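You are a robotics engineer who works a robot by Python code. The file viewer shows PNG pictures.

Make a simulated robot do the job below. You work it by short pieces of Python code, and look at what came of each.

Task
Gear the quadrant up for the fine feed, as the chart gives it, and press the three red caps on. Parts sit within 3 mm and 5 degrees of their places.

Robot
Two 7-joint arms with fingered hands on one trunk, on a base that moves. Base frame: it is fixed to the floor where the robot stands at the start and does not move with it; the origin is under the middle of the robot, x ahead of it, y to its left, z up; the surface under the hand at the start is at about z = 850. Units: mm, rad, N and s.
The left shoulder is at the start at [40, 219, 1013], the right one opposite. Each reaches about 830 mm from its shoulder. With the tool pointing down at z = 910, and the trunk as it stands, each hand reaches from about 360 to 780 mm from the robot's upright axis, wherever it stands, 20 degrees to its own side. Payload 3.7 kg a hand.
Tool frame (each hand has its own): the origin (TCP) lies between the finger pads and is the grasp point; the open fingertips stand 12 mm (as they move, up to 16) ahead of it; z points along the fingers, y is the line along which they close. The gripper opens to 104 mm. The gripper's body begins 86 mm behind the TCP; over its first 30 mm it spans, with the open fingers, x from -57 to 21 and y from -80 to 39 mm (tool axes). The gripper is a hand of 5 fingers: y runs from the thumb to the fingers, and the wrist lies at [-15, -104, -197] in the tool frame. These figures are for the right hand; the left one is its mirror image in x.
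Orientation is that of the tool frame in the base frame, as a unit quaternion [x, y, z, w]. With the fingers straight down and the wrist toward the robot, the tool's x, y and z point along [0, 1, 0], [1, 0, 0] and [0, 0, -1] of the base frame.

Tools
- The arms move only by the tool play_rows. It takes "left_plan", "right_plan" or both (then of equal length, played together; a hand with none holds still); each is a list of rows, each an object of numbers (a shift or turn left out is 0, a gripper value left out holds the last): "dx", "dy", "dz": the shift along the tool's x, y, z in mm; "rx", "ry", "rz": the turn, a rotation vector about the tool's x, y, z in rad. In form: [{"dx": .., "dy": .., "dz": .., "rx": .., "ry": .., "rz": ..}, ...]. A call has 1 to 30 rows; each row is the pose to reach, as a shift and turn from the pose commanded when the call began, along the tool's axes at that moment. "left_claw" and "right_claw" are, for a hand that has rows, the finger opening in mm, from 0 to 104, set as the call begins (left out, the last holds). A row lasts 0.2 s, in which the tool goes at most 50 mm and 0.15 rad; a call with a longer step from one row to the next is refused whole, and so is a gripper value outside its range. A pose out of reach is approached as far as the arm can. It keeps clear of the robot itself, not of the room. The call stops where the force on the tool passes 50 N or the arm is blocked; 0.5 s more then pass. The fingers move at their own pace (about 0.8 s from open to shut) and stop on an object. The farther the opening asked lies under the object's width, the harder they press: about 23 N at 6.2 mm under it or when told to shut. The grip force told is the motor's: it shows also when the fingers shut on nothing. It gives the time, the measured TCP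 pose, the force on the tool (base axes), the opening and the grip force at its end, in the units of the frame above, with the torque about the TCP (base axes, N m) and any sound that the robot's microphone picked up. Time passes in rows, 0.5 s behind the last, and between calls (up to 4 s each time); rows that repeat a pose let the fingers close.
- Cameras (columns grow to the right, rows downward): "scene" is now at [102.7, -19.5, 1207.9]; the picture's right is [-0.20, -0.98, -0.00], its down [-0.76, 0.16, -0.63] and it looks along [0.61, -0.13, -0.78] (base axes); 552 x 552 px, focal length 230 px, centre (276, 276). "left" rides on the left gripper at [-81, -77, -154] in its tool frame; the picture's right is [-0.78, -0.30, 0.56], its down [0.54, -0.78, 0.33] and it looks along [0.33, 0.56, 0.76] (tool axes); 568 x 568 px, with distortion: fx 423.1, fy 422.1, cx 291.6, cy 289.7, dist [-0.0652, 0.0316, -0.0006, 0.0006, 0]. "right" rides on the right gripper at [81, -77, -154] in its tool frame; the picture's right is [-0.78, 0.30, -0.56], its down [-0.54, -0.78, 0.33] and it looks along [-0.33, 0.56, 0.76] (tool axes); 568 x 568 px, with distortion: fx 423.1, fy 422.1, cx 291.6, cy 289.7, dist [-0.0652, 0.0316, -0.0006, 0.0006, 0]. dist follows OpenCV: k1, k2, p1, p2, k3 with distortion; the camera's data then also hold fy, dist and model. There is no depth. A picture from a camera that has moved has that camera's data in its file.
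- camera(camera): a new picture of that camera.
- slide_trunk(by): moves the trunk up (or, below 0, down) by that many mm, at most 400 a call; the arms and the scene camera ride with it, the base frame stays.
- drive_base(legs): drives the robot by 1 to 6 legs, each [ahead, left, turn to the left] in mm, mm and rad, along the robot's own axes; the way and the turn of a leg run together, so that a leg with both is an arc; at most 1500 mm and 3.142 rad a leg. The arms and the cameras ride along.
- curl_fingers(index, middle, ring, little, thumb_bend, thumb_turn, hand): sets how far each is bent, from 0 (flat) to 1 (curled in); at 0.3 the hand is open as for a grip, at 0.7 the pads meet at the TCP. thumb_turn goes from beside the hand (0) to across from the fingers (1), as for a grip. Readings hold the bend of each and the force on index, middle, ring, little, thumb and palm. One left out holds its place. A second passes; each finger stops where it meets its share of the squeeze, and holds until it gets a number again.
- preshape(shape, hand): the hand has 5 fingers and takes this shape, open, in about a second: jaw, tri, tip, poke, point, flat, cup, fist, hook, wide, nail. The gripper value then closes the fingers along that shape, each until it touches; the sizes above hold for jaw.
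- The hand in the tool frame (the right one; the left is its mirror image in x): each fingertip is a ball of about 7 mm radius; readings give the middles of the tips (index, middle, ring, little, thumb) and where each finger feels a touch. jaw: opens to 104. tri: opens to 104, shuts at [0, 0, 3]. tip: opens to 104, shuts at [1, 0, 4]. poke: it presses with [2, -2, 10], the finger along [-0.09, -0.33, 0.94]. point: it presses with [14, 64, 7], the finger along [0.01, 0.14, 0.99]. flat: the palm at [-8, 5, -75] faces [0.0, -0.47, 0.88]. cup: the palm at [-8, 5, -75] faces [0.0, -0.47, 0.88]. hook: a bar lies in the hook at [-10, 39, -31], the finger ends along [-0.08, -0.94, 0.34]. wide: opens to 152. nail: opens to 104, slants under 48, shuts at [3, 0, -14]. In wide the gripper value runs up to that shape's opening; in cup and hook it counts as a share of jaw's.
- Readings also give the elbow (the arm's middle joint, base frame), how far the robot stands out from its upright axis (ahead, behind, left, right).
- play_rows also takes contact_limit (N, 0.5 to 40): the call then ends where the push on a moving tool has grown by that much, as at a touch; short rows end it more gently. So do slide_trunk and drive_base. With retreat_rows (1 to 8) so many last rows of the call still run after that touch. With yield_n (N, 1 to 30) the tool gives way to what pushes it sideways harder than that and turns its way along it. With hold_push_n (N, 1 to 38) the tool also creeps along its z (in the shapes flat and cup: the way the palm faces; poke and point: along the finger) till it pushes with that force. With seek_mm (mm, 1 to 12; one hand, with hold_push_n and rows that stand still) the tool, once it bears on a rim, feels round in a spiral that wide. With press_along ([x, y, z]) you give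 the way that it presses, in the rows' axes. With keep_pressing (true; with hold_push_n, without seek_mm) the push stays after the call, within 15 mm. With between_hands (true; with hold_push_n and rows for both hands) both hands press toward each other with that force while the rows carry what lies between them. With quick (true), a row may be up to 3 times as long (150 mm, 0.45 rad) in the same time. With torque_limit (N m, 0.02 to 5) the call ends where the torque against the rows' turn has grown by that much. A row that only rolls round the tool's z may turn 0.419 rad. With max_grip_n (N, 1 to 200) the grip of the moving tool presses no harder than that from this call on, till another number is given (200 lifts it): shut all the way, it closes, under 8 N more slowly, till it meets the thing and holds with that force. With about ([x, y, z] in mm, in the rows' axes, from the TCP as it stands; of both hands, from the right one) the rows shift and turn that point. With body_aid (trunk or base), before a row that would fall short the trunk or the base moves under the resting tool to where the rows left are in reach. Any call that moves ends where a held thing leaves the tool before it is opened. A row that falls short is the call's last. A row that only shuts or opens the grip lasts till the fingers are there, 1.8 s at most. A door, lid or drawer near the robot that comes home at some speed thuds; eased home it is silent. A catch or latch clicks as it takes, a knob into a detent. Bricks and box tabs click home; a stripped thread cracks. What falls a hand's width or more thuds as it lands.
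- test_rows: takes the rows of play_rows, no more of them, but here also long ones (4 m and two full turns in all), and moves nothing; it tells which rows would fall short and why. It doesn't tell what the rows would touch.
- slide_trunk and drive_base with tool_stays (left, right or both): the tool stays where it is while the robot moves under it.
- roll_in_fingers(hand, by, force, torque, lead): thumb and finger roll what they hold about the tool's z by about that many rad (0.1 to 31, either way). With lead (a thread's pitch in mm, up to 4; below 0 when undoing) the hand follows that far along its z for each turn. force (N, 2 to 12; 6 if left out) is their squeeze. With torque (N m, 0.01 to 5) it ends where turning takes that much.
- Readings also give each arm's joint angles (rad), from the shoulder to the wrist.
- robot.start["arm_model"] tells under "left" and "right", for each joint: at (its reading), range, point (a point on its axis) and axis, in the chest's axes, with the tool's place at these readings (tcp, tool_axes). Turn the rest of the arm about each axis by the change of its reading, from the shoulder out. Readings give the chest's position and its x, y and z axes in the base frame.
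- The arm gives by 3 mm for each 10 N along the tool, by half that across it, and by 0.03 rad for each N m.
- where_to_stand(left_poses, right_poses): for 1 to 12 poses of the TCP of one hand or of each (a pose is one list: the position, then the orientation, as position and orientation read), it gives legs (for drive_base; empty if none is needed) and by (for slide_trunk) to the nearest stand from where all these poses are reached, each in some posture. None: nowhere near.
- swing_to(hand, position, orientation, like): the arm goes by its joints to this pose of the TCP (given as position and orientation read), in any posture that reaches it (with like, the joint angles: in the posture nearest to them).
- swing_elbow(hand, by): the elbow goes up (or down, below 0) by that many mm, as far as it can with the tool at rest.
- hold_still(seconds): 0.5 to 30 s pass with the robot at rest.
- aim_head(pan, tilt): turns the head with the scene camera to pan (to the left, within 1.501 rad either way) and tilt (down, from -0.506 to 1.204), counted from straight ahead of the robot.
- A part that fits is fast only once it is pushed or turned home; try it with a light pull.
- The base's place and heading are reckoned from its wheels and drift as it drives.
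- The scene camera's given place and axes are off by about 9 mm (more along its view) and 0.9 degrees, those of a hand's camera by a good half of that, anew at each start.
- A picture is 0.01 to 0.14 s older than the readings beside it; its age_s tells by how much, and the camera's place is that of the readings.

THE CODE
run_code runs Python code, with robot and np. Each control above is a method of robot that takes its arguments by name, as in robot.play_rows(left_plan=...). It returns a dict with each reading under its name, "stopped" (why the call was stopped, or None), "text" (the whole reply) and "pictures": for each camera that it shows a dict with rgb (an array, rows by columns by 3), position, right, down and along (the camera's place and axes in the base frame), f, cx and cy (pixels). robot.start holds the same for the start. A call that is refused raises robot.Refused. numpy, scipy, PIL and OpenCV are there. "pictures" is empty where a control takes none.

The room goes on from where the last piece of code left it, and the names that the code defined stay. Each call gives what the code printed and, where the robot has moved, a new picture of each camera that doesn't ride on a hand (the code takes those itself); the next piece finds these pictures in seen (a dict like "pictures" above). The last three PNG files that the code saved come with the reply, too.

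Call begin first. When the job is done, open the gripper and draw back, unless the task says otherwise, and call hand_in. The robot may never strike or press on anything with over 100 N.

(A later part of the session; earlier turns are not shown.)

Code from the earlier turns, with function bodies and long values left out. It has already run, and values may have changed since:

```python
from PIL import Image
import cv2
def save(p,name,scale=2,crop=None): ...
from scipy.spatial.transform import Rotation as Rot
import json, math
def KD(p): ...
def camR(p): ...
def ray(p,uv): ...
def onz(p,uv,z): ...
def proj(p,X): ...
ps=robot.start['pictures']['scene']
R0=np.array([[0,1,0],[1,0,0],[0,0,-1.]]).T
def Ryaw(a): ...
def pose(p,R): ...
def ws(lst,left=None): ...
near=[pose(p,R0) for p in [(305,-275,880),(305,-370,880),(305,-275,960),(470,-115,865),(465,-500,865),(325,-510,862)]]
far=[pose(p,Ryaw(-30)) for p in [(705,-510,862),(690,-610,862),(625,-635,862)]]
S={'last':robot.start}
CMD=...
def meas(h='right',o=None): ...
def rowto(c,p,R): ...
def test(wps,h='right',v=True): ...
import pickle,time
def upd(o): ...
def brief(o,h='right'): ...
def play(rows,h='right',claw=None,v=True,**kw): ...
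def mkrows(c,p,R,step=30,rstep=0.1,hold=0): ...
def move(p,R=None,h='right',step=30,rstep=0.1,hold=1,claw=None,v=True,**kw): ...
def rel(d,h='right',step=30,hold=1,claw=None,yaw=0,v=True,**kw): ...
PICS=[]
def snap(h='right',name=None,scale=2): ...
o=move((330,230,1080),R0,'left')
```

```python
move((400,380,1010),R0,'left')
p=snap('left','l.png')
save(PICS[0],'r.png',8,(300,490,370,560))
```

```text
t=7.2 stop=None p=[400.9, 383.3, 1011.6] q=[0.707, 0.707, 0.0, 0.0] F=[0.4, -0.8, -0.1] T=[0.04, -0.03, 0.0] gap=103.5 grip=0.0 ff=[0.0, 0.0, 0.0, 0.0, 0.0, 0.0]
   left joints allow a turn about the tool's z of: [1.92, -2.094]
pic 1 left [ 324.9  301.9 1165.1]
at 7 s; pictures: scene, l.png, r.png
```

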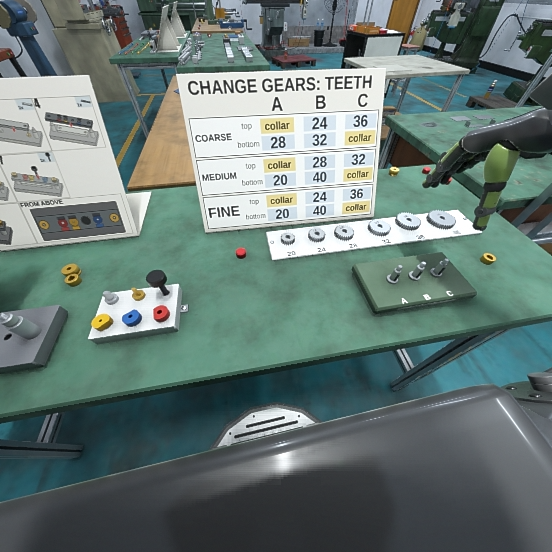

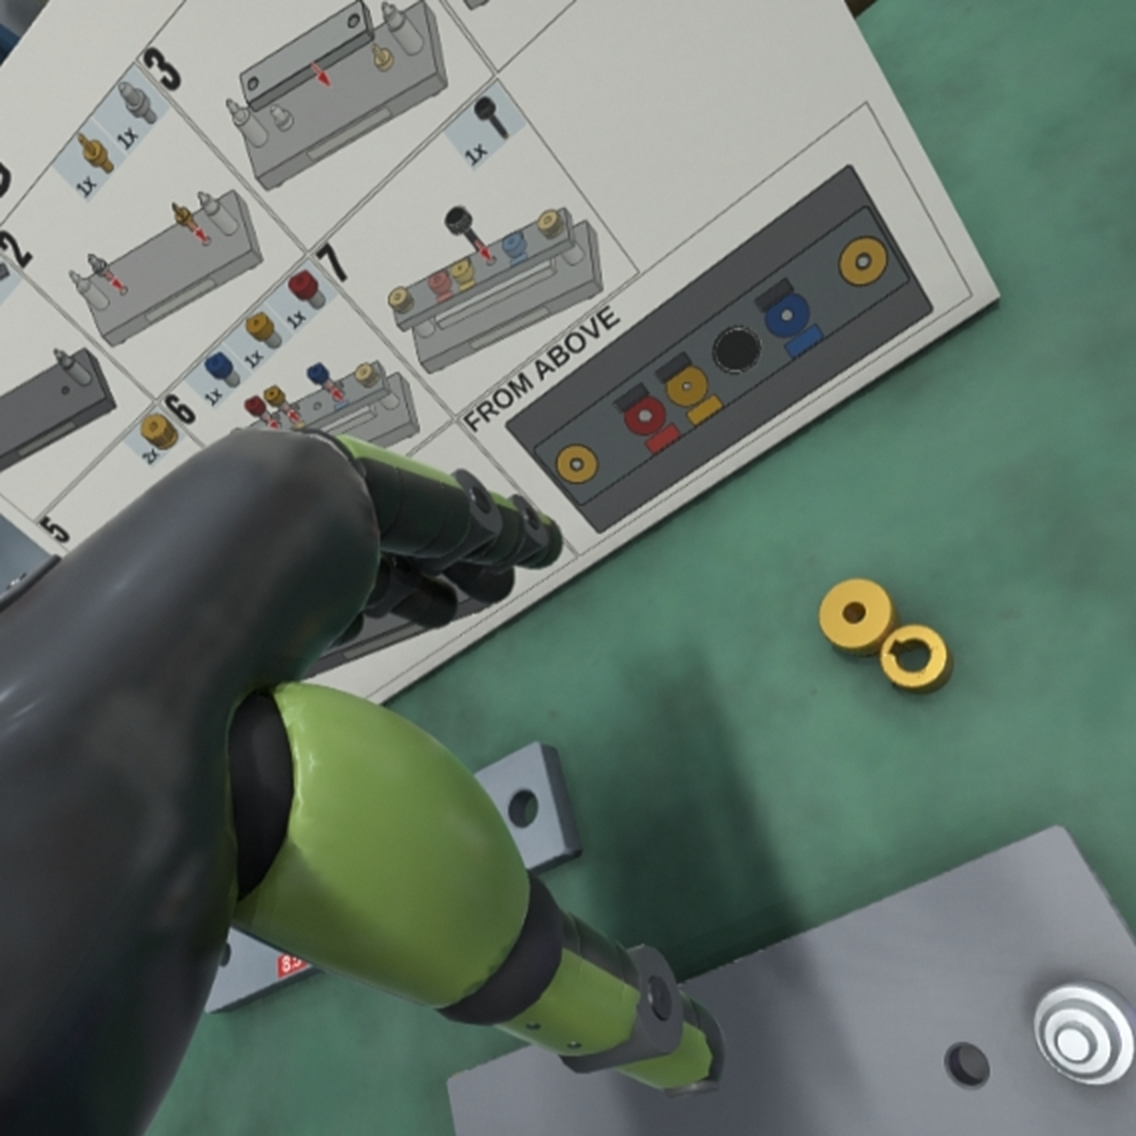

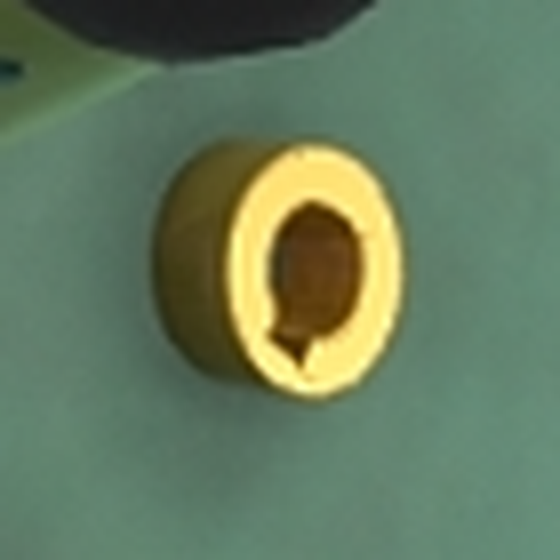

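```python
for i in range(4):
    o=upd(robot.hold_still(seconds=0.6)); p=robot.camera(camera='right')['pictures']['right']
    t,R=meas()
    print(o['right_position'],o['right_orientation'],p['position'],R.T@(p['position']-t),Rot.from_matrix(R.T@camR(p)).as_rotvec(degrees=True), Rot.from_matrix(R0.T@camR(p)).as_rotvec(degrees=True),o['right_joint angles'])
print(robot.camera(camera='right').keys())
for tgt in [(330,-400,980),(380,-420,960)]:
    o=move(tgt,R0,hold=0)
    for i in range(3):
        p=robot.camera(camera='right')['pictures']['right']
        t,R=meas()
        print(o['right_position'],o['right_orientation'],p['position'],R.T@(p['position']-t),Rot.from_matrix(R.T@camR(p)).as_rotvec(degrees=True), Rot.from_matrix(R0.T@camR(p)).as_rotvec(degrees=True),o['right_joint angles'])
        o=upd(robot.hold_still(seconds=0.6))
p=snap('right','r.png')
```

```text
[350.8, -359.1, 1003.2] [0.707, 0.707, 0.001, 0.0] [ 274.  -277.5 1156.9] [  81.82  -76.58 -153.69] [-38.49  38.4  143.69] [-38.42  38.54 143.71] [0.375, 1.709, 0.284, 2.176, 1.688, -1.504, 0.641]
[350.8, -359.1, 1003.2] [0.707, 0.707, 0.001, 0.0] [ 274.  -277.6 1156.9] [  81.72  -76.58 -153.69] [-38.49  38.4  143.69] [-38.42  38.54 143.72] [0.375, 1.709, 0.284, 2.176, 1.688, -1.504, 0.641]
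[350.8, -359.1, 1003.2] [0.707, 0.707, 0.001, 0.0] [ 274.  -277.6 1156.9] [  81.72  -76.58 -153.69] [-38.48  38.41 143.69] [-38.41  38.54 143.72] [0.375, 1.709, 0.284, 2.176, 1.688, -1.504, 0.641]
[350.8, -359.1, 1003.2] [0.707, 0.707, 0.001, 0.0] [ 274.  -277.6 1156.9] [  81.72  -76.58 -153.69] [-38.48  38.41 143.69] [-38.41  38.54 143.72] [0.375, 1.709, 0.284, 2.176, 1.688, -1.504, 0.641]
dict_keys(['stopped', 'text', 'taken', 'pictures'])
t=10.5 stop=None p=[330.0, -400.0, 979.7] q=[0.707, 0.707, 0.003, 0.0] F=[0.7, 0.1, -0.3] T=[-0.02, 0.03, 0.01] gap=104.0 grip=0.1 ff=[0.0, 0.0, 0.0, 0.1, 0.0, 0.0]
   right joints allow a turn about the tool's z of: [2.793, -1.571]
[330.0, -400.0, 979.7] [0.707, 0.707, 0.003, 0.0] [ 252.1 -319.5 1135.3] [  81.16  -77.24 -155.59] [-38.68  38.33 143.53] [-38.47  38.73 143.61] [0.349, 1.292, 0.552, 2.189, 1.485, -1.916, 0.487]
[329.6, -400.2, 979.3] [0.707, 0.707, 0.001, 0.0] [ 253.2 -318.7 1132.8] [  81.72  -76.18 -153.49] [-38.52  38.29 143.73] [-38.45  38.43 143.75] [0.347, 1.293, 0.552, 2.189, 1.487, -1.918, 0.487]
[329.7, -400.2, 979.3] [0.707, 0.707, 0.001, 0.0] [ 253.2 -318.7 1132.8] [  81.72  -76.28 -153.49] [-38.53  38.29 143.73] [-38.46  38.42 143.76] [0.347, 1.293, 0.552, 2.189, 1.487, -1.918, 0.487]
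t=13.0 stop=None p=[382.3, -421.8, 961.6] q=[0.707, 0.707, -0.004, 0.0] F=[-0.3, 0.0, 0.5] T=[0.01, 0.01, 0.02] gap=104.0 grip=0.1 ff=[0.0, 0.1, 0.0, 0.0, 0.0, 0.0]
   right joints allow a turn about the tool's z of: [2.967, -2.967]
[382.3, -421.8, 961.6] [0.707, 0.707, -0.004, 0.0] [ 303.8 -338.8 1115.3] [  82.13  -79.37 -153.72] [-38.64  38.36 143.61] [-38.91  37.83 143.51] [0.253, 1.422, 0.401, 2.044, 1.449, -1.644, 0.408]
[382.1, -421.5, 961.8] [0.707, 0.707, -0.003, 0.002] [ 304.2 -337.9 1114.6] [  82.52  -78.12 -153.28] [-38.58  38.5  143.7 ] [-39.04  38.25 143.51] [0.253, 1.419, 0.405, 2.047, 1.445, -1.648, 0.408]
[382.1, -421.4, 961.8] [0.707, 0.707, -0.003, 0.002] [ 304.1 -337.9 1114.5] [  82.42  -78.22 -153.18] [-38.55  38.5  143.7 ] [-39.02  38.25 143.51] [0.253, 1.419, 0.405, 2.047, 1.445, -1.648, 0.408]
pic 2 right [ 304.1 -337.9 1114.6]
at 15 s; pictures: scene, r.png
```

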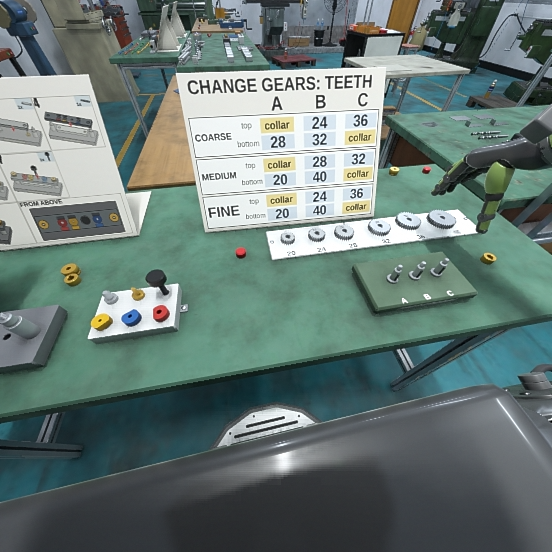

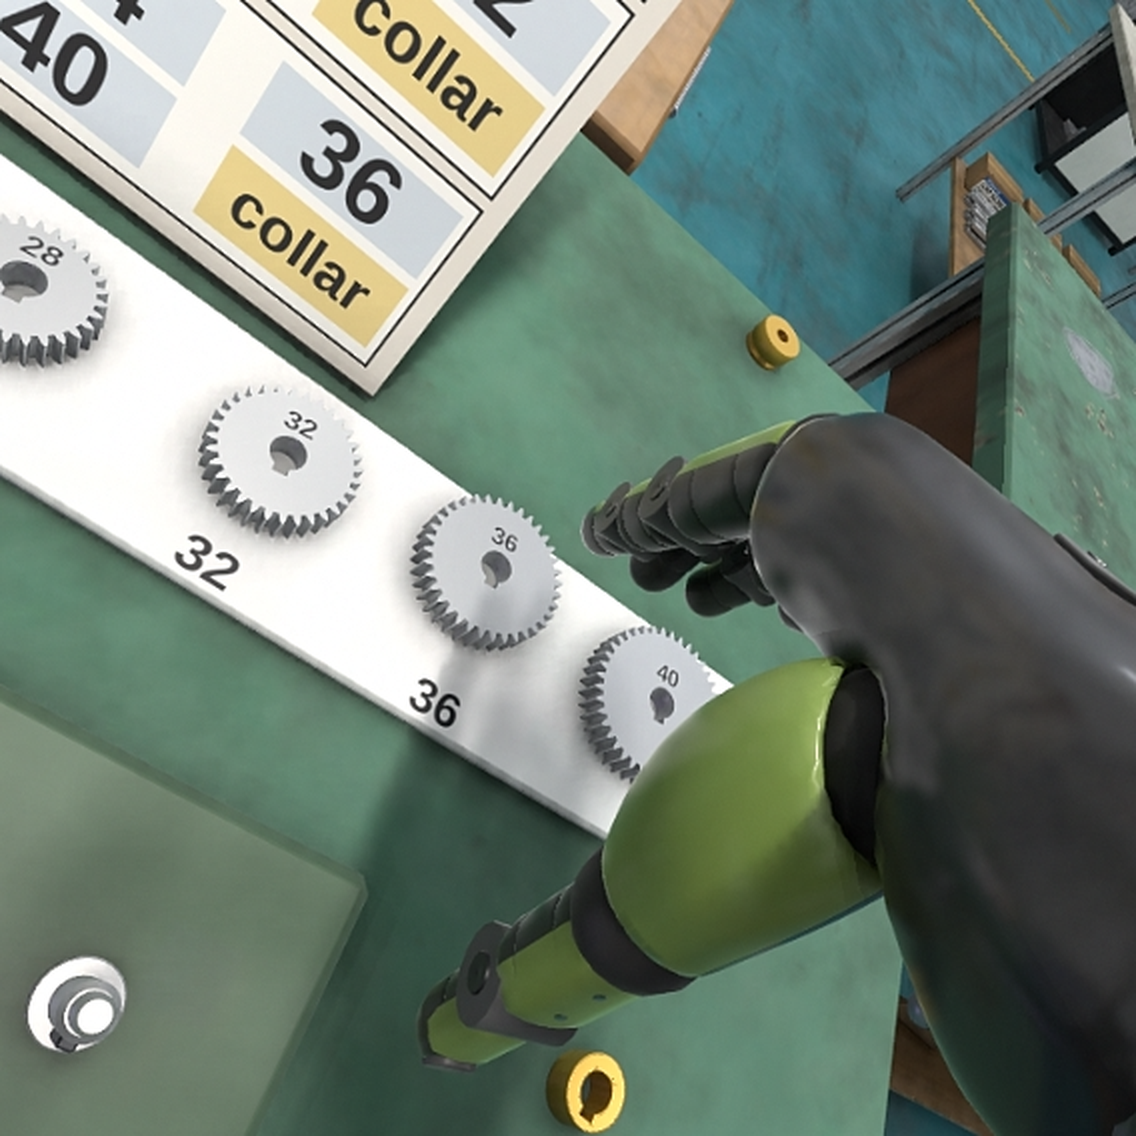

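```python
move((360,-380,1080),R0)
move((380,300,1080),R0,'left')
o=upd(robot.drive_base(legs=[[-100,0,0]])); print(o['stopped'],o['robot x, y, heading'])
o=upd(robot.slide_trunk(by=-60)); print(o['text'])
CMD['right']=meas()
for p in [(305,-275,880),(305,-370,880),(305,-275,960),(470,-115,865),(465,-500,865),(325,-510,862),(450,-10,862),(330,-130,862)]:
    for a in (-15,0,15,40):
        o=test([((p[0],p[1],960),Ryaw(a)),(p,Ryaw(a))],v=False)
        print(p,a,o['text'].split('\n')[0][:150])
```

```text
t=16.6 stop=None p=[356.8, -377.3, 1078.6] q=[0.707, 0.707, 0.0, 0.0] F=[-0.9, -0.4, -0.4] T=[-0.01, 0.0, -0.01] gap=104.0 grip=0.0 ff=[0.0, 0.0, 0.0, 0.0, 0.0, 0.0]
   right joints allow a turn about the tool's z of: [1.92, -1.92]
t=18.8 stop=None p=[381.5, 297.2, 1079.0] q=[0.707, 0.707, 0.0, 0.0] F=[0.0, 0.8, 0.3] T=[0.01, -0.02, 0.01] gap=103.5 grip=0.0 ff=[0.0, 0.1, 0.0, 0.0, 0.0, 0.1]
   left joints allow a turn about the tool's z of: [1.92, -1.92]
None [-102.2, 0.4, 0.003]
clock: 21.7
left_position: [279.0, 299.7, 1020.5]
left_orientation: [0.707, 0.708, 0.0, 0.0]
left_ft_force: [-0.6, 0.5, 0.5]
left_wrist_torque: [-0.02, 0.01, -0.03]
left_finger_gap: 103.5
left_grasp_force: 0.1
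left_shape: jaw
left_bend: [0.3, 0.3, 0.3, 0.3, 0.3, 0.97]
left_finger forces: [0.1, 0.1, 0.0, 0.0, 0.0, 0.0]
left_fingertips: [[-5.3, 57.9, 2.3], [11.3, 58.8, 4.2], [28.1, 60.1, -0.3], [43.4, 57.0, -18.6], [0.1, -59.1, 2.9]]
left_joint angles: [2.185, 1.183, -1.299, 1.984, 1.66, -1.799, 0.81]
left_elbow: [49.5, 508.6, 1038.8]
right_position: [255.5, -377.2, 1019.6]
right_orientation: [0.706, 0.708, 0.0, -0.001]
right_ft_force: [-0.2, 0.3, -0.3]
right_wrist_torque: [-0.03, 0.0, 0.0]
right_finger_gap: 104.0
right_grasp_force: 0.1
right_shape: jaw
right_bend: [0.3, 0.3, 0.3, 0.3, 0.3, 0.97]
right_finger forces: [0.0, 0.0, 0.0, 0.0, 0.0, 0.1]
right_fingertips: [[5.5, 57.7, 3.2], [-10.8, 59.5, 4.2], [-28.2, 59.3, 0.5], [-42.7, 57.5, -19.2], [-0.3, -59.0, 1.4]]
right_joint angles: [0.241, 1.916, 0.461, 1.925, 1.883, -1.494, 0.489]
right_elbow: [-68.8, -515.9, 1070.7]
trunk travel left (down, up): [-189.0, 282.0]
robot x, y, heading: [-102.1, 0.4, 0.003]
stands out: [457.0, 440.0, 576.0, 589.0]
chest position: [-100.8, 0.1, 951.2]
chest axes: [[1.0, 0.0016, 0.0004], [-0.0016, 1.0, 0.0002], [-0.0004, -0.0002, 1.0]]
head pan, tilt: [-0.206, 0.894]
(305, -275, 880) -15 every row is in reach
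(305, -275, 880) 0 every row is in reach
(305, -275, 880) 15 every row is in reach
(305, -275, 880) 40 every row is in reach
(305, -370, 880) -15 every row is in reach
(305, -370, 880) 0 every row is in reach
(305, -370, 880) 15 every row is in reach
(305, -370, 880) 40 every row is in reach
(305, -275, 960) -15 every row is in reach
(305, -275, 960) 0 every row is in reach
(305, -275, 960) 15 every row is in reach
(305, -275, 960) 40 every row is in reach
(470, -115, 865) -15 right hand would fall short: row 1, 2 (row 1: joint 2 at its end (1 is at the shoulder); short by 46.0 mm and 0.035 rad; another posture of the arm re
(470, -115, 865) 0 right hand would fall short: row 1, 2 (row 1: joint 2 at its end (1 is at the shoulder); short by 25.0 mm and 0.0 rad; another posture of the arm reac
(470, -115, 865) 15 right hand would fall short: row 1 (row 1: joint 1, 2 at its end (1 is at the shoulder); short by 8.0 mm and 0.0 rad; another posture of the arm reach
(470, -115, 865) 40 every row is in reach
(465, -500, 865) -15 every row is in reach
(465, -500, 865) 0 every row is in reach
(465, -500, 865) 15 every row is in reach
(465, -500, 865) 40 every row is in reach
(325, -510, 862) -15 every row is in reach
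(325, -510, 862) 0 every row is in reach
(325, -510, 862) 15 every row is in reach
(325, -510, 862) 40 every row is in reach
(450, -10, 862) -15 right hand would fall short: row 1, 2 (row 1: joint 2 at its end (1 is at the shoulder); short by 127.0 mm and 0.07 rad; another posture of the arm re
(450, -10, 862) 0 right hand would fall short: row 1, 2 (row 1: joint 2 at its end (1 is at the shoulder); short by 109.0 mm and 0.0 rad; another posture of the arm rea
(450, -10, 862) 15 right hand would fall short: row 1, 2 (row 1: joint 2 at its end (1 is at the shoulder); short by 90.0 mm and 0.07 rad; another posture of the arm rea
(450, -10, 862) 40 right hand would fall short: row 1, 2 (row 1: joint 2 at its end (1 is at the shoulder); short by 70.0 mm and 0.105 rad; another posture of the arm re
(330, -130, 862) -15 every row is in reach
(330, -130, 862) 0 every row is in reach
(330, -130, 862) 15 every row is in reach
(330, -130, 862) 40 every row is in reach
at 22 s; pictures: scene
```

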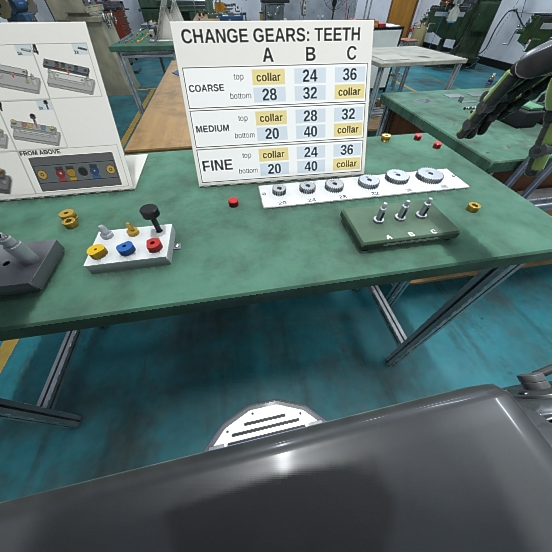

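```python
def Rt(yaw=0,rx=0,ry=0):
    return Rot.from_euler('y',ry,degrees=True).as_matrix()@Rot.from_euler('x',rx,degrees=True).as_matrix()@Ryaw(yaw)
def look(p,R,h='right',name=None):
    o=move(p,R,h,v=False,hold=1)
    if o['stopped']: print('STOP',o['stopped'])
    upd(robot.hold_still(seconds=0.8))
    return snap(h,name)
CAL=[]
views=[((300,-370,1000),Rt(0)),((280,-330,960),Rt(0)),((330,-400,960),Rt(-25)),((340,-300,970),Rt(30)),((350,-300,970),Rt(60)),((350,-360,990),Rt(45,10,0)),
 ((350,-400,980),Rt(15,15,10)),((330,-330,980),Rt(0,-12,-10)),((390,-420,960),Rt(0)),((390,-250,970),Rt(20)),((300,-300,1020),Rt(10,15,15)),((300,-420,1000),Rt(-15,0,-12))]
for p,R in views:
    CAL.append(look(p,R))
def sheet(ps,name,n=4,s=0.6):
    w=int(568*s); rows=(len(ps)+n-1)//n
    im=Image.new('RGB',(w*n,w*rows))
    for i,p in enumerate(ps): im.paste(Image.fromarray(p['rgb']).resize((w,w),Image.LANCZOS),((i%n)*w,(i//n)*w))
    im.save(name)
sheet(CAL,'sheet.png')
for p in CAL:
    t,R=p['tool']; print(R.T@(p['position']-t),Rot.from_matrix(R.T@camR(p)).as_rotvec(degrees=True))
```

```text
pic 3 right [ 225.2 -290.2 1154.8]
pic 4 right [ 201.4 -247.4 1114. ]
pic 5 right [ 295.3 -293.8 1115. ]
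pic 6 right [ 232.4 -266.7 1123. ]
pic 7 right [ 239.8 -326.7 1124.2]
pic 8 right [ 239.4 -382.9 1142.8]
pic 9 right [ 283.9 -383.  1157.8]
pic 10 right [ 229.9 -218.3 1098.9]
pic 11 right [ 312.2 -339.  1114.8]
pic 12 right [ 291.1 -199.6 1123.4]
pic 13 right [ 256.1 -273.5 1203.9]
pic 14 right [ 216.  -319.6 1140.2]
[  80.67  -77.09 -154.25] [-38.7   38.43 143.66]
[  82.28  -76.92 -154.51] [-38.39  38.56 143.78]
[  81.56  -78.2  -154.17] [-38.53  38.51 143.7 ]
[  80.98  -77.51 -154.93] [-38.73  38.55 143.7 ]
[  81.1   -77.35 -155.31] [-38.62  38.55 143.65]
[  82.78  -76.31 -153.52] [-38.52  38.23 143.73]
[  80.3   -76.15 -153.75] [-38.43  38.47 143.73]
[  81.43  -76.04 -154.23] [-38.64  38.6  143.67]
[  82.54  -78.48 -153.77] [-38.82  38.61 143.65]
[  82.22  -76.91 -153.79] [-38.4   38.38 143.77]
[  83.74  -77.47 -154.09] [-38.57  38.32 143.71]
[  82.52  -79.03 -152.93] [-38.69  38.65 143.65]
at 52 s; pictures: scene, sheet.png
```

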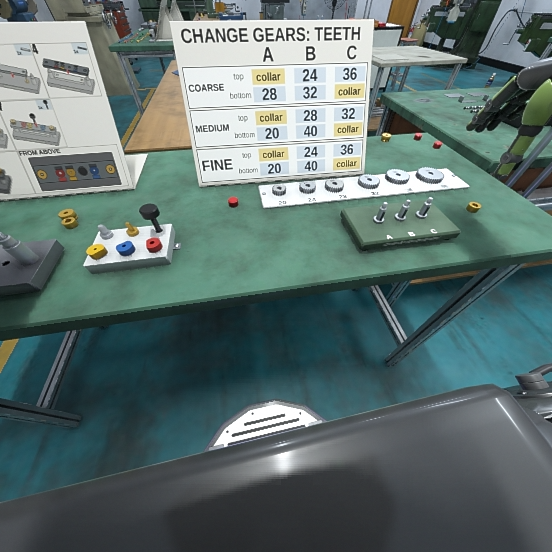

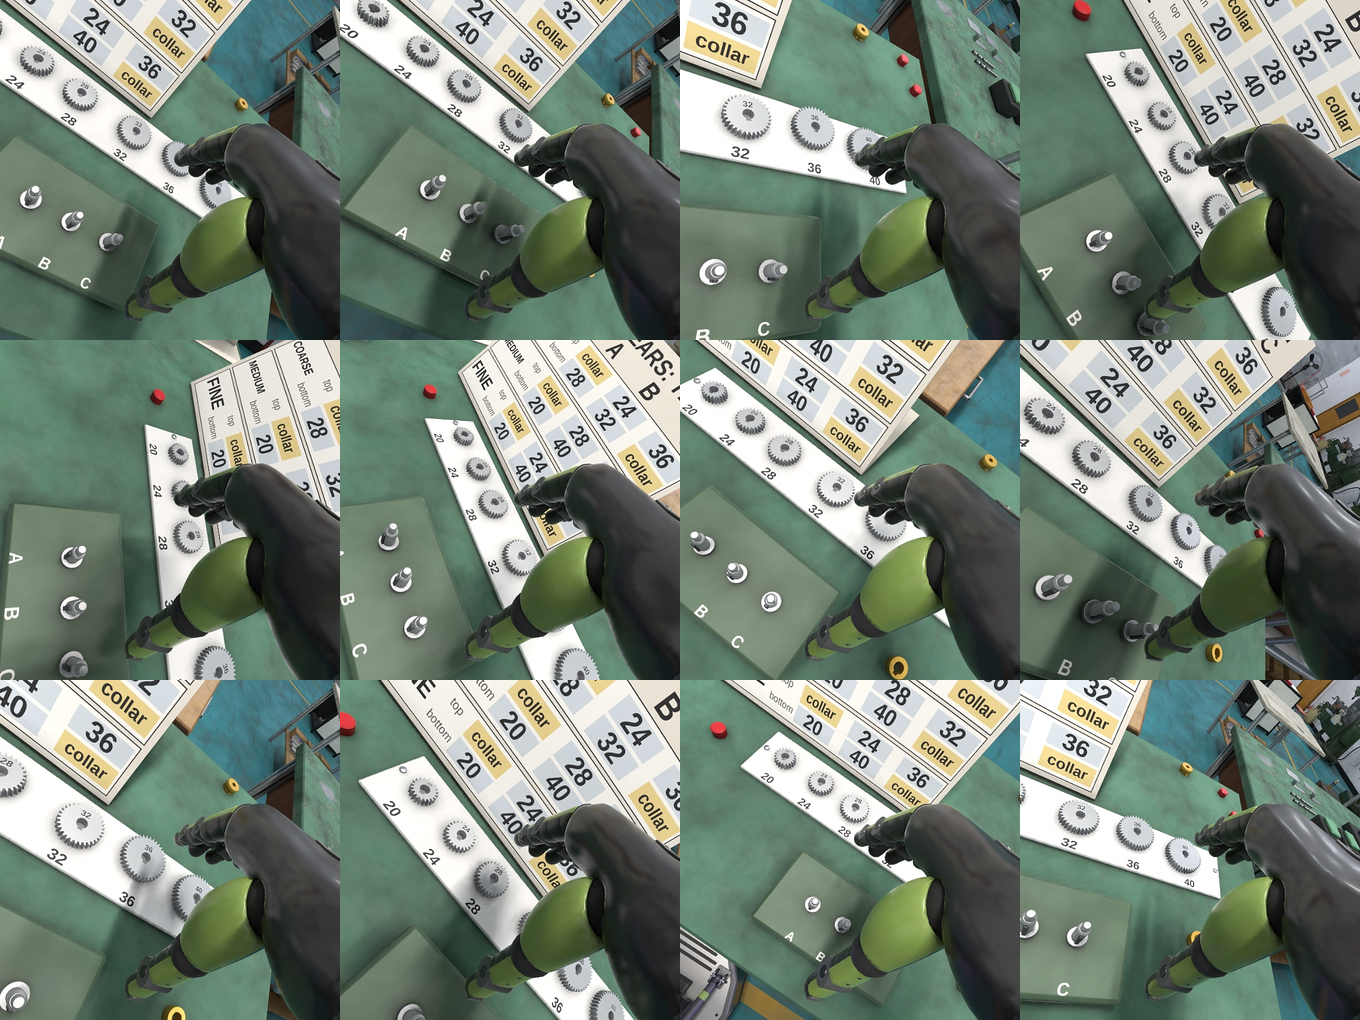

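```python
from scipy.optimize import least_squares
from scipy.sparse import lil_matrix
HM=np.full((568,568),255,np.uint8)
cv2.fillPoly(HM,[np.array([(283,250),(310,230),(395,200),(440,200),(568,280),(568,568),(440,568),(430,460),(300,515),(230,545),(200,530),(205,490),(290,415),(320,360),(390,325),(310,305),(283,280)],np.int32)],0)
sift=cv2.SIFT_create(contrastThreshold=0.015)
def feats(p,mask):
    g=cv2.cvtColor(p['rgb'],cv2.COLOR_RGB2GRAY)
    k,d=sift.detectAndCompute(g,mask)
    d=np.sqrt(d/(d.sum(1,keepdims=True)+1e-6))
    return np.array([q.pt for q in k])-0.25,d.astype(np.float32)
def tracks(ps,mask,tol=0.02):
    Fs=[feats(p,mask) for p in ps]
    rays=[ray(p,f[0]) for p,f in zip(ps,Fs)]
    par={}
    def find(a):
        while par.setdefault(a,a)!=a: a=par[a]
        return a
    for i in range(len(ps)):
        for j in range(i+1,len(ps)):
            b=np.array(ps[j]['position'])-np.array(ps[i]['position']); b/=np.linalg.norm(b)
            n=np.cross(b,rays[i]); n/=np.linalg.norm(n,axis=1)[:,None]
            e=np.abs(n@rays[j].T)
            D=np.sqrt(np.maximum(0,2-2*Fs[i][1]@Fs[j][1].T)); D[e>tol]=9
            o=np.argsort(D,1)[:,:2]; back=np.argmin(D,0); M=[]
            for a in range(len(D)):
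                b1,b2=o[a]
                if D[a,b1]<0.4 and D[a,b1]<0.7*D[a,b2] and back[b1]==a: M.append((a,b1))
            if len(M)<12: continue
            M=np.array(M); K,Dd=KD(ps[i])
            x1=cv2.undistortPoints(Fs[i][0][M[:,0]].reshape(-1,1,2),K,Dd); x2=cv2.undistortPoints(Fs[j][0][M[:,1]].reshape(-1,1,2),K,Dd)
            E,inl=cv2.findEssentialMat(x1,x2,np.eye(3),cv2.RANSAC,0.999,1.0/423)
            for (a,b1),ok in zip(M,inl.ravel()):
                if ok: par[find((i,a))]=find((j,b1))
    G={}
    for k in list(par): G.setdefault(find(k),[]).append(k)
    T=[]
    for g in G.values():
        if len(g)>=3 and len({a for a,b in g})==len(g): T.append([(a,Fs[a][0][b]) for a,b in g])
    return T
def tri(obs):
    A=np.zeros((3,3));b=np.zeros(3)
    for p,uv in obs:
        d=ray(p,uv)[0]; M=np.eye(3)-np.outer(d,d); A+=M; b+=M@np.array(p['position'])
    return np.linalg.solve(A,b)
def projc(c,K,D):
    x=c[:,0]/c[:,2];y=c[:,1]/c[:,2];r2=x*x+y*y;f=1+D[0]*r2+D[1]*r2*r2
    xd=x*f+2*D[2]*x*y+D[3]*(r2+2*x*x);yd=y*f+D[2]*(r2+2*y*y)+2*D[3]*x*y
    return np.c_[K[0,0]*xd+K[0,2],K[1,1]*yd+K[1,2]]
def BA(ps,T,prior='cam',sp=0.5,sr=0.002,freeK=False):
    X=np.array([tri([(ps[a],uv) for a,uv in t]) for t in T])
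    ok=[i for i,t in enumerate(T) if max(np.linalg.norm(proj(ps[a],X[i])-uv) for a,uv in t)<10 and 700<X[i][2]<1200 and X[i][0]<900]
    T=[T[i] for i in ok];X=X[ok]
    ci=np.array([a for t in T for a,uv in t]);pi=np.array([i for i,t in enumerate(T) for _ in t]);U=np.array([uv for t in T for a,uv in t])
    n=len(ps);K,D=KD(ps[0])
    if prior=='cam':
        P0=np.array([p['position'] for p in ps]);Rr=np.array([camR(p) for p in ps])
    else:
        mt=np.mean([p['tool'][1].T@(p['position']-p['tool'][0]) for p in ps],0); mr=Rot.from_matrix([p['tool'][1].T@camR(p) for p in ps]).mean().as_matrix()
        P0=np.array([p['tool'][0]+p['tool'][1]@mt for p in ps]);Rr=np.array([p['tool'][1]@mr for p in ps])
    def un(x):
        m=x[:6];k=x[6:9];e=x[9:9+6*n].reshape(n,6);Xx=x[9+6*n:].reshape(-1,3)
        Rc=Rr@Rot.from_rotvec(m[3:]/200).as_matrix()@Rot.from_rotvec(e[:,3:]/200).as_matrix()
        Pc=P0+Rr@m[:3]+e[:,:3]
        return m,k,e,Xx,Rc,Pc
    def f(x):
        m,k,e,Xx,Rc,Pc=un(x)
        K2=K.copy();K2[0,2]+=k[0];K2[1,2]+=k[1];K2[0,0]+=k[2];K2[1,1]+=k[2]
        c=np.einsum('ni,nij->nj',Xx[pi]-Pc[ci],Rc[ci])
        r=(projc(c,K2,D)-U)/0.3
        nr=np.linalg.norm(r,axis=1,keepdims=True)+1e-9
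        r=r*np.sqrt(4*np.log1p(nr**2/4))/nr
        return np.r_[r.ravel(),(e/np.array([sp]*3+[sr*200]*3)).ravel(),m/np.array([4,4,4,2,2,2]),k/(3 if freeK else 0.01)]
    x0=np.r_[np.zeros(9+6*n),X.ravel()]
    J=lil_matrix((2*len(U)+6*n+9,len(x0)),dtype=int)
    for q in range(len(U)):
        for s in (0,1):
            J[2*q+s,:9]=1;J[2*q+s,9+6*ci[q]:15+6*ci[q]]=1;J[2*q+s,9+6*n+3*pi[q]:12+6*n+3*pi[q]]=1
    for q in range(6*n):J[2*len(U)+q,9+q]=1
    for q in range(9):J[2*len(U)+6*n+q,q]=1
    from scipy.optimize._numdiff import approx_derivative,group_columns
    from scipy.sparse.linalg import spsolve
    import scipy.sparse as sps
    J=J.tocsr();grp=group_columns(J);x=x0;lam=1e-3;r=f(x)
    for it in range(60):
        Jm=approx_derivative(f,x,method='2-point',abs_step=1e-4,sparsity=(J,grp),f0=r);H=(Jm.T@Jm).tocsc();g=Jm.T@r
        for tr in range(8):
            dx=-spsolve(H+lam*sps.identity(len(x)),g);r2=f(x+dx)
            if r2@r2<r@r: break
            lam*=10
        imp=r@r-r2@r2;x=x+dx;r=r2;lam=max(lam/5,1e-6)
        if imp<0.02:break
    m,k,e,Xx,Rc,Pc=un(x)
    print(prior,'tracks',len(T),'obs',len(U),'it',it,'cost',r@r,'med px',np.median(np.linalg.norm(r[:2*len(U)].reshape(-1,2),axis=1))*0.3)
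    print(' mount',m[:3],np.degrees(m[3:]/200),'k',k,' e std',e.std(0))
    return dict(m=m,k=k,e=e,X=Xx,Rc=Rc,Pc=Pc,T=T,H=H)
t0=time.time()
TR=tracks(CAL,HM);print(len(TR),time.time()-t0)
b1=BA(CAL,TR,'cam');print(b1['e']);b2=BA(CAL,TR,'tool');print(b2['e']);print(time.time()-t0)
```

```text
677 4.79361891746521
cam tracks 548 obs 2434 it 31 cost 2236.141873376875 med px 0.13732422171458455
 mount [ 4.17 -1.5   1.39] [-0.17  0.35 -0.02] k [-0. -0.  0.]  e std [0.37 0.46 0.47 0.16 0.19 0.11]
[[-0.08  0.94 -0.77 -0.09 -0.04  0.11]
 [-0.15 -0.36 -0.05  0.11  0.12 -0.14]
 [-0.41  0.12  0.06 -0.15 -0.13 -0.17]
 [-0.23  0.71 -0.81 -0.13 -0.33  0.05]
 [ 0.13 -0.02  0.2  -0.21  0.03 -0.02]
 [ 0.11 -0.53  0.34  0.27  0.2   0.25]
 [-0.36  0.53  0.84  0.15  0.14 -0.12]
 [-0.   -0.47  0.37 -0.14 -0.16  0.06]
 [ 1.03 -0.18 -0.34  0.14 -0.15  0.06]
 [-0.07 -0.16  0.36  0.19  0.43 -0.07]
 [ 0.34 -0.4  -0.29 -0.06 -0.06 -0.01]
 [-0.25 -0.09  0.14 -0.11 -0.01  0.02]]
tool tracks 548 obs 2434 it 27 cost 2272.2217760729404 med px 0.13797445594166088
 mount [ 3.99 -0.29  2.24] [-0.15  0.35 -0.05] k [-0. -0.  0.]  e std [0.61 0.53 0.47 0.19 0.23 0.13]
[[ 0.28 -0.36 -0.6  -0.27  0.16 -0.06]
 [ 0.26 -0.07  0.21  0.35 -0.33  0.23]
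 [-0.68 -0.11  0.2  -0.16 -0.26 -0.2 ]
 [-0.42 -0.12 -0.16 -0.07  0.11  0.16]
 [-0.21 -0.56  1.12 -0.02  0.27 -0.12]
 [-0.39  0.49  0.04 -0.23 -0.19  0.01]
 [ 1.05 -0.81 -0.02  0.2  -0.14 -0.04]
 [ 1.02 -0.71  0.48  0.17  0.08  0.2 ]
 [ 0.29  0.36 -0.51  0.16  0.41  0.03]
 [-0.06  0.41 -0.11  0.08 -0.11  0.01]
 [ 0.02  0.84  0.08 -0.23 -0.21 -0.19]
 [-1.1   0.73 -0.67 -0.    0.27 -0.04]]
18.87636089324951
at 52 s; pictures: none, as the robot has not moved
```

```python
allr=[p for p in PICS if p['h']=='right']
MT=np.mean([p['tool'][1].T@(p['position']-p['tool'][0]) for p in CAL],0); MR=Rot.from_matrix([p['tool'][1].T@camR(p) for p in CAL]).mean().as_matrix()
print(MT)
def setpose(p,P,R):
    q=dict(p);q['position']=np.array(P);q['right'],q['down'],q['along']=R[:,0],R[:,1],R[:,2];return q
def fused0(p):
    t,R=p['tool']
    return setpose(p,0.55*np.array(p['position'])+0.45*(t+R@MT),Rot.from_matrix([camR(p),R@MR]).mean([0.6,0.4]).as_matrix())
CF=[fused0(p) for p in CAL]
b=BA(CF,TR,'cam',sp=0.37,sr=0.0008)
b3=BA(CF,TR,'cam',sp=0.37,sr=0.0008,freeK=True)
CB=[setpose(p,P,R) for p,P,R in zip(CAL,b['Pc'],b['Rc'])]
def crop(p,X,w=40,s=6):
    uv=proj(p,X); M=np.array([[s,0,(w-uv[0])*s],[0,s,(w-uv[1])*s]])
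    return cv2.warpAffine(p['rgb'],M,(2*w*s,2*w*s),flags=cv2.INTER_CUBIC),M
ims=[crop(CB[i],(305,-275,885),35,5)[0] for i in (0,1,2,3,4,5,6,7)]+[crop(CB[i],(305,-320,885),35,5)[0] for i in (0,2,4,5)]
def grid(ims,name,n=4):
    while len(ims)%n: ims=ims+[np.zeros_like(ims[0])]
    Image.fromarray(np.vstack([np.hstack(ims[i:i+n]) for i in range(0,len(ims),n)])).save(name)
grid(ims,'g.png')
X=b['X'];print(np.histogram(X[X[:,2]<900,2],bins=np.arange(835,900,1.5)))
```

```text
[  81.84  -77.29 -154.1 ]
cam tracks 548 obs 2434 it 58 cost 2337.770295788454 med px 0.1375107579893036
 mount [ 4.   -0.97  1.86] [-0.19  0.37 -0.07] k [-0. -0.  0.]  e std [0.37 0.24 0.38 0.1  0.08 0.08]
cam tracks 548 obs 2434 it 42 cost 2240.0335431545964 med px 0.13612336884503254
 mount [ 3.83 -1.11  1.74] [-0.15  0.37 -0.08] k [-0.22 -0.48  0.17]  e std [0.36 0.24 0.37 0.1  0.09 0.07]
(array([ 0,  0,  0,  0,  0,  2,  0,  1,  1,  2,  4, 11,  6, 11, 90, 11,  1,  2,  5,  5,  6, 13, 26,  2,  3,  7, 26, 12,  6, 13, 10,  1,  4,  6,  3,
        2,  4,  2,  3,  1,  6,  1,  3]), array([835. , 836.5, 838. , 839.5, 841. , 842.5, 844. , 845.5, 847. , 848.5, 850. , 851.5, 853. , 854.5, 856. , 857.5, 859. , 860.5, 862. , 863.5,
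       865. , 866.5, 868. , 869.5, 871. , 872.5, 874. , 875.5, 877. , 878.5, 880. , 881.5, 883. , 884.5, 886. , 887.5, 889. , 890.5, 892. , 893.5,
       895. , 896.5, 898. , 899.5]))
at 52 s; pictures: g.png
```

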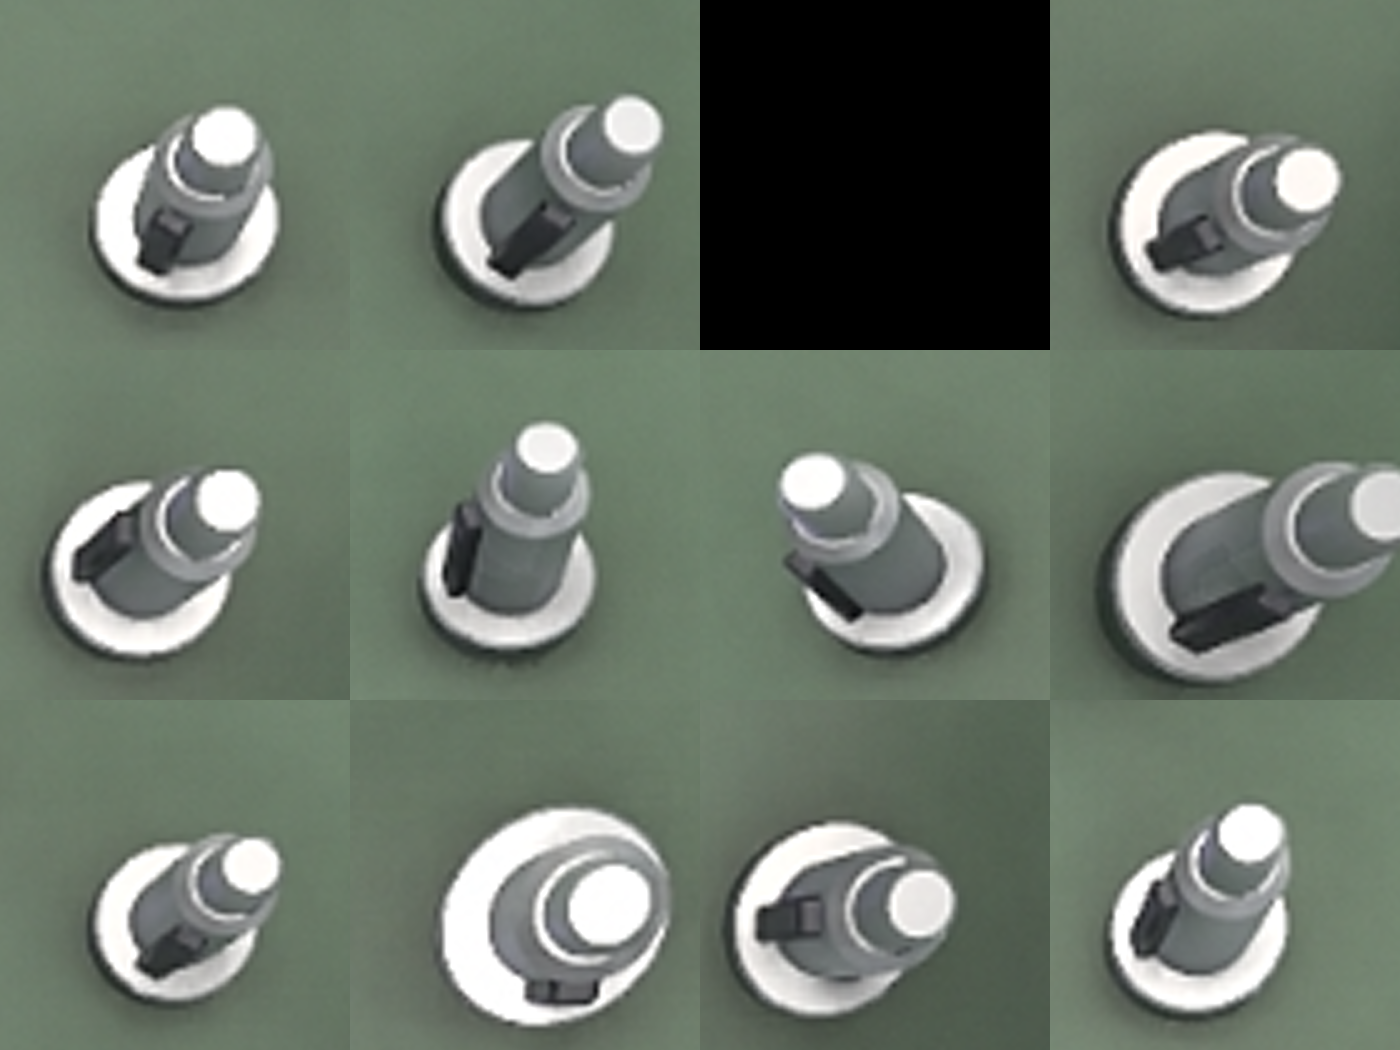

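```python
from scipy.ndimage import map_coordinates,gaussian_filter
def uncrop(p,X,xy,w=35,s=5):
    return proj(p,X)-w+np.array(xy)/s
A0=(305,-275,885);B0=(305,-320,885)
oa=[(CB[i],uncrop(CB[i],A0,xy)) for i,xy in [(0,(225,135)),(1,(282,125)),(3,(258,180)),(4,(227,152)),(5,(196,97)),(6,(112,132))]]
ob=[(CB[i],uncrop(CB[i],B0,xy)) for i,xy in [(0,(252,166)),(2,(260,205)),(4,(219,203)),(5,(199,132))]]
tA=tri(oa);tB=tri(ob);print(tA,tB,[proj(p,tA)-u for p,u in oa])
fa=[(CB[i],uncrop(CB[i],A0,xy)) for i,xy in [(0,(186,219)),(1,(178,219)),(3,(162,222)),(4,(141,217)),(5,(160,222)),(6,(195,217))]]
fA=tri(fa);print(fA)
def gray(p,ch=None):
    im=p['rgb'].astype(float)
    g=im@np.array(ch if ch is not None else [0.3,0.59,0.11])
    return gaussian_filter(g,0.5)
def edges(g,uv,nrm,rng,pol,thr):
    s=np.arange(-rng,rng+0.01,0.1)
    P=uv[:,None,:]+s[None,:,None]*nrm[:,None,:]
    v=map_coordinates(g,[P[...,1],P[...,0]],order=3,mode='nearest')
    d=np.gradient(v,0.1,axis=1); d=np.abs(d) if pol==0 else -pol*d
    k=np.argmax(d,1); mx=d[np.arange(len(k)),k]
    ok=(k>0)&(k<len(s)-1)&(mx>thr)&(uv.min(1)>3)&(uv.max(1)<564)
    return uv+s[k][:,None]*nrm,ok,mx
def circ(c,r,th,Rm=None):
    q=np.c_[r*np.cos(th),r*np.sin(th),0*th]
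    if Rm is not None:q=q@Rm.T
    return np.array(c)+q
def fitcirc(ps,c,r,pol=1,free=(1,1,1,1),rngs=(2,1.5,1),thr=8,ch=None,sel=None,v=True,mask=None):
    x=np.r_[c,r].astype(float);fr=np.array(free,bool);th=np.linspace(0,2*np.pi,72,endpoint=False)
    gs=[gray(p,ch) for p in ps]
    for rng in rngs:
        O=[]
        for p,g in zip(ps,gs):
            t=th if sel is None else th[sel(p,th,x)]
            uv=proj(p,circ(x[:3],x[3],t));tg=proj(p,circ(x[:3],x[3],t+0.01))-uv
            n=np.c_[tg[:,1],-tg[:,0]];n/=np.linalg.norm(n,axis=1)[:,None]
            n*=np.sign(np.sum(n*(uv-proj(p,x[:3])),1))[:,None]
            e,ok,mx=edges(g,uv,n,rng,pol,thr)
            if mask is not None: ok&=mask[np.clip(uv[:,1],0,567).astype(int),np.clip(uv[:,0],0,567).astype(int)]>0
            if ok.sum()>3:O.append((p,t[ok],e[ok],n[ok]))
        def f(y):
            z=x.copy();z[fr]=y
            return np.concatenate([np.sum((proj(p,circ(z[:3],z[3],t))-e)*n,1) for p,t,e,n in O])
        s=least_squares(f,x[fr],loss='cauchy',f_scale=0.25,diff_step=None);x[fr]=s.x
    if v:print('circle',x,'n',len(s.fun),'mad',np.median(np.abs(s.fun)).round(3))
    return x
STUD={}
for n,c in (('A',tA),('B',tB),('C',2*tB-tA)):
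    t=fitcirc(CB,c,3.2,1,mask=HM,rngs=(2.5,1.5,1,1));fl=fitcirc(CB,np.r_[t[:2],fA[2]],10,1,mask=HM,rngs=(2,1.5,1,1))
    STUD[n]=(t,fl)
```

```text
[ 302.64 -278.75  914.75] [ 301.42 -323.7   914.88] [array([0.11, 0.31]), array([0.14, 0.34]), array([-0.16, -0.01]), array([ 0.27, -0.55]), array([-0.01, -0.07]), array([ 0.31, -0.14])]
[ 302.8  -278.53  879.49]
circle [ 302.68 -278.68  914.62    3.05] n 576 mad 0.101
circle [ 302.84 -278.7   879.7     9.66] n 498 mad 0.195
circle [ 301.52 -323.67  914.81    3.04] n 600 mad 0.104
circle [ 301.62 -323.71  880.01    9.66] n 533 mad 0.197
circle [ 300.46 -368.7   914.96    3.06] n 594 mad 0.193
circle [ 300.54 -368.72  879.63    9.72] n 539 mad 0.298
at 52 s; pictures: none, as the robot has not moved
```

```python
MC=b['m'].copy()
def fused(p):
    q=fused0(p);R=camR(q)
    return setpose(p,q['position']+R@MC[:3],R@Rot.from_rotvec(MC[3:]/200).as_matrix())
def ortho(p,c,half=40,res=0.2,Rm=None):
    n=int(2*half/res); u=(np.arange(n)-n/2+0.5)*res
    # image up = +x, image right = -y
    XX,YY=np.meshgrid(-u,-u,indexing='ij')
    q=np.c_[XX.ravel(),YY.ravel(),np.zeros(n*n)]
    if Rm is not None:q=q@Rm.T
    P=q+np.array(c)
    K,D=KD(p);uv=projc((P-p['position'])@camR(p),K,D).reshape(n,n,2).astype(np.float32)
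    return cv2.remap(p['rgb'],uv[...,0],uv[...,1],cv2.INTER_CUBIC)
G={}
G[20]=[fused(look(*a)) for a in [((440,-160,930),Rt(20)),((430,-170,930),Rt(45))]]
G[24]=[fused(look(*a)) for a in [((440,-220,930),Rt(0))]]
G[36]=[fused(look(*a)) for a in [((470,-450,930),Rt(0))]]
G[40]=[fused(look(*a)) for a in [((470,-535,930),Rt(0))]]
G['c']=[fused(look(*a)) for a in [((345,-545,930),Rt(0)),((345,-535,930),Rt(40))]]
sheet(sum(G.values(),[]),'sheet.png',3,0.8)
```

```text
pic 15 right [ 336.7 -108.9 1079.5]
pic 16 right [ 319.4 -165.8 1087. ]
pic 17 right [ 360.1 -138.7 1084.3]
pic 18 right [ 392.9 -369.9 1083.9]
pic 19 right [ 389.1 -454.9 1081.5]
pic 20 right [ 270.6 -459.8 1086.2]
pic 21 right [ 234.1 -522.1 1083.9]
at 73 s; pictures: scene, sheet.png
```

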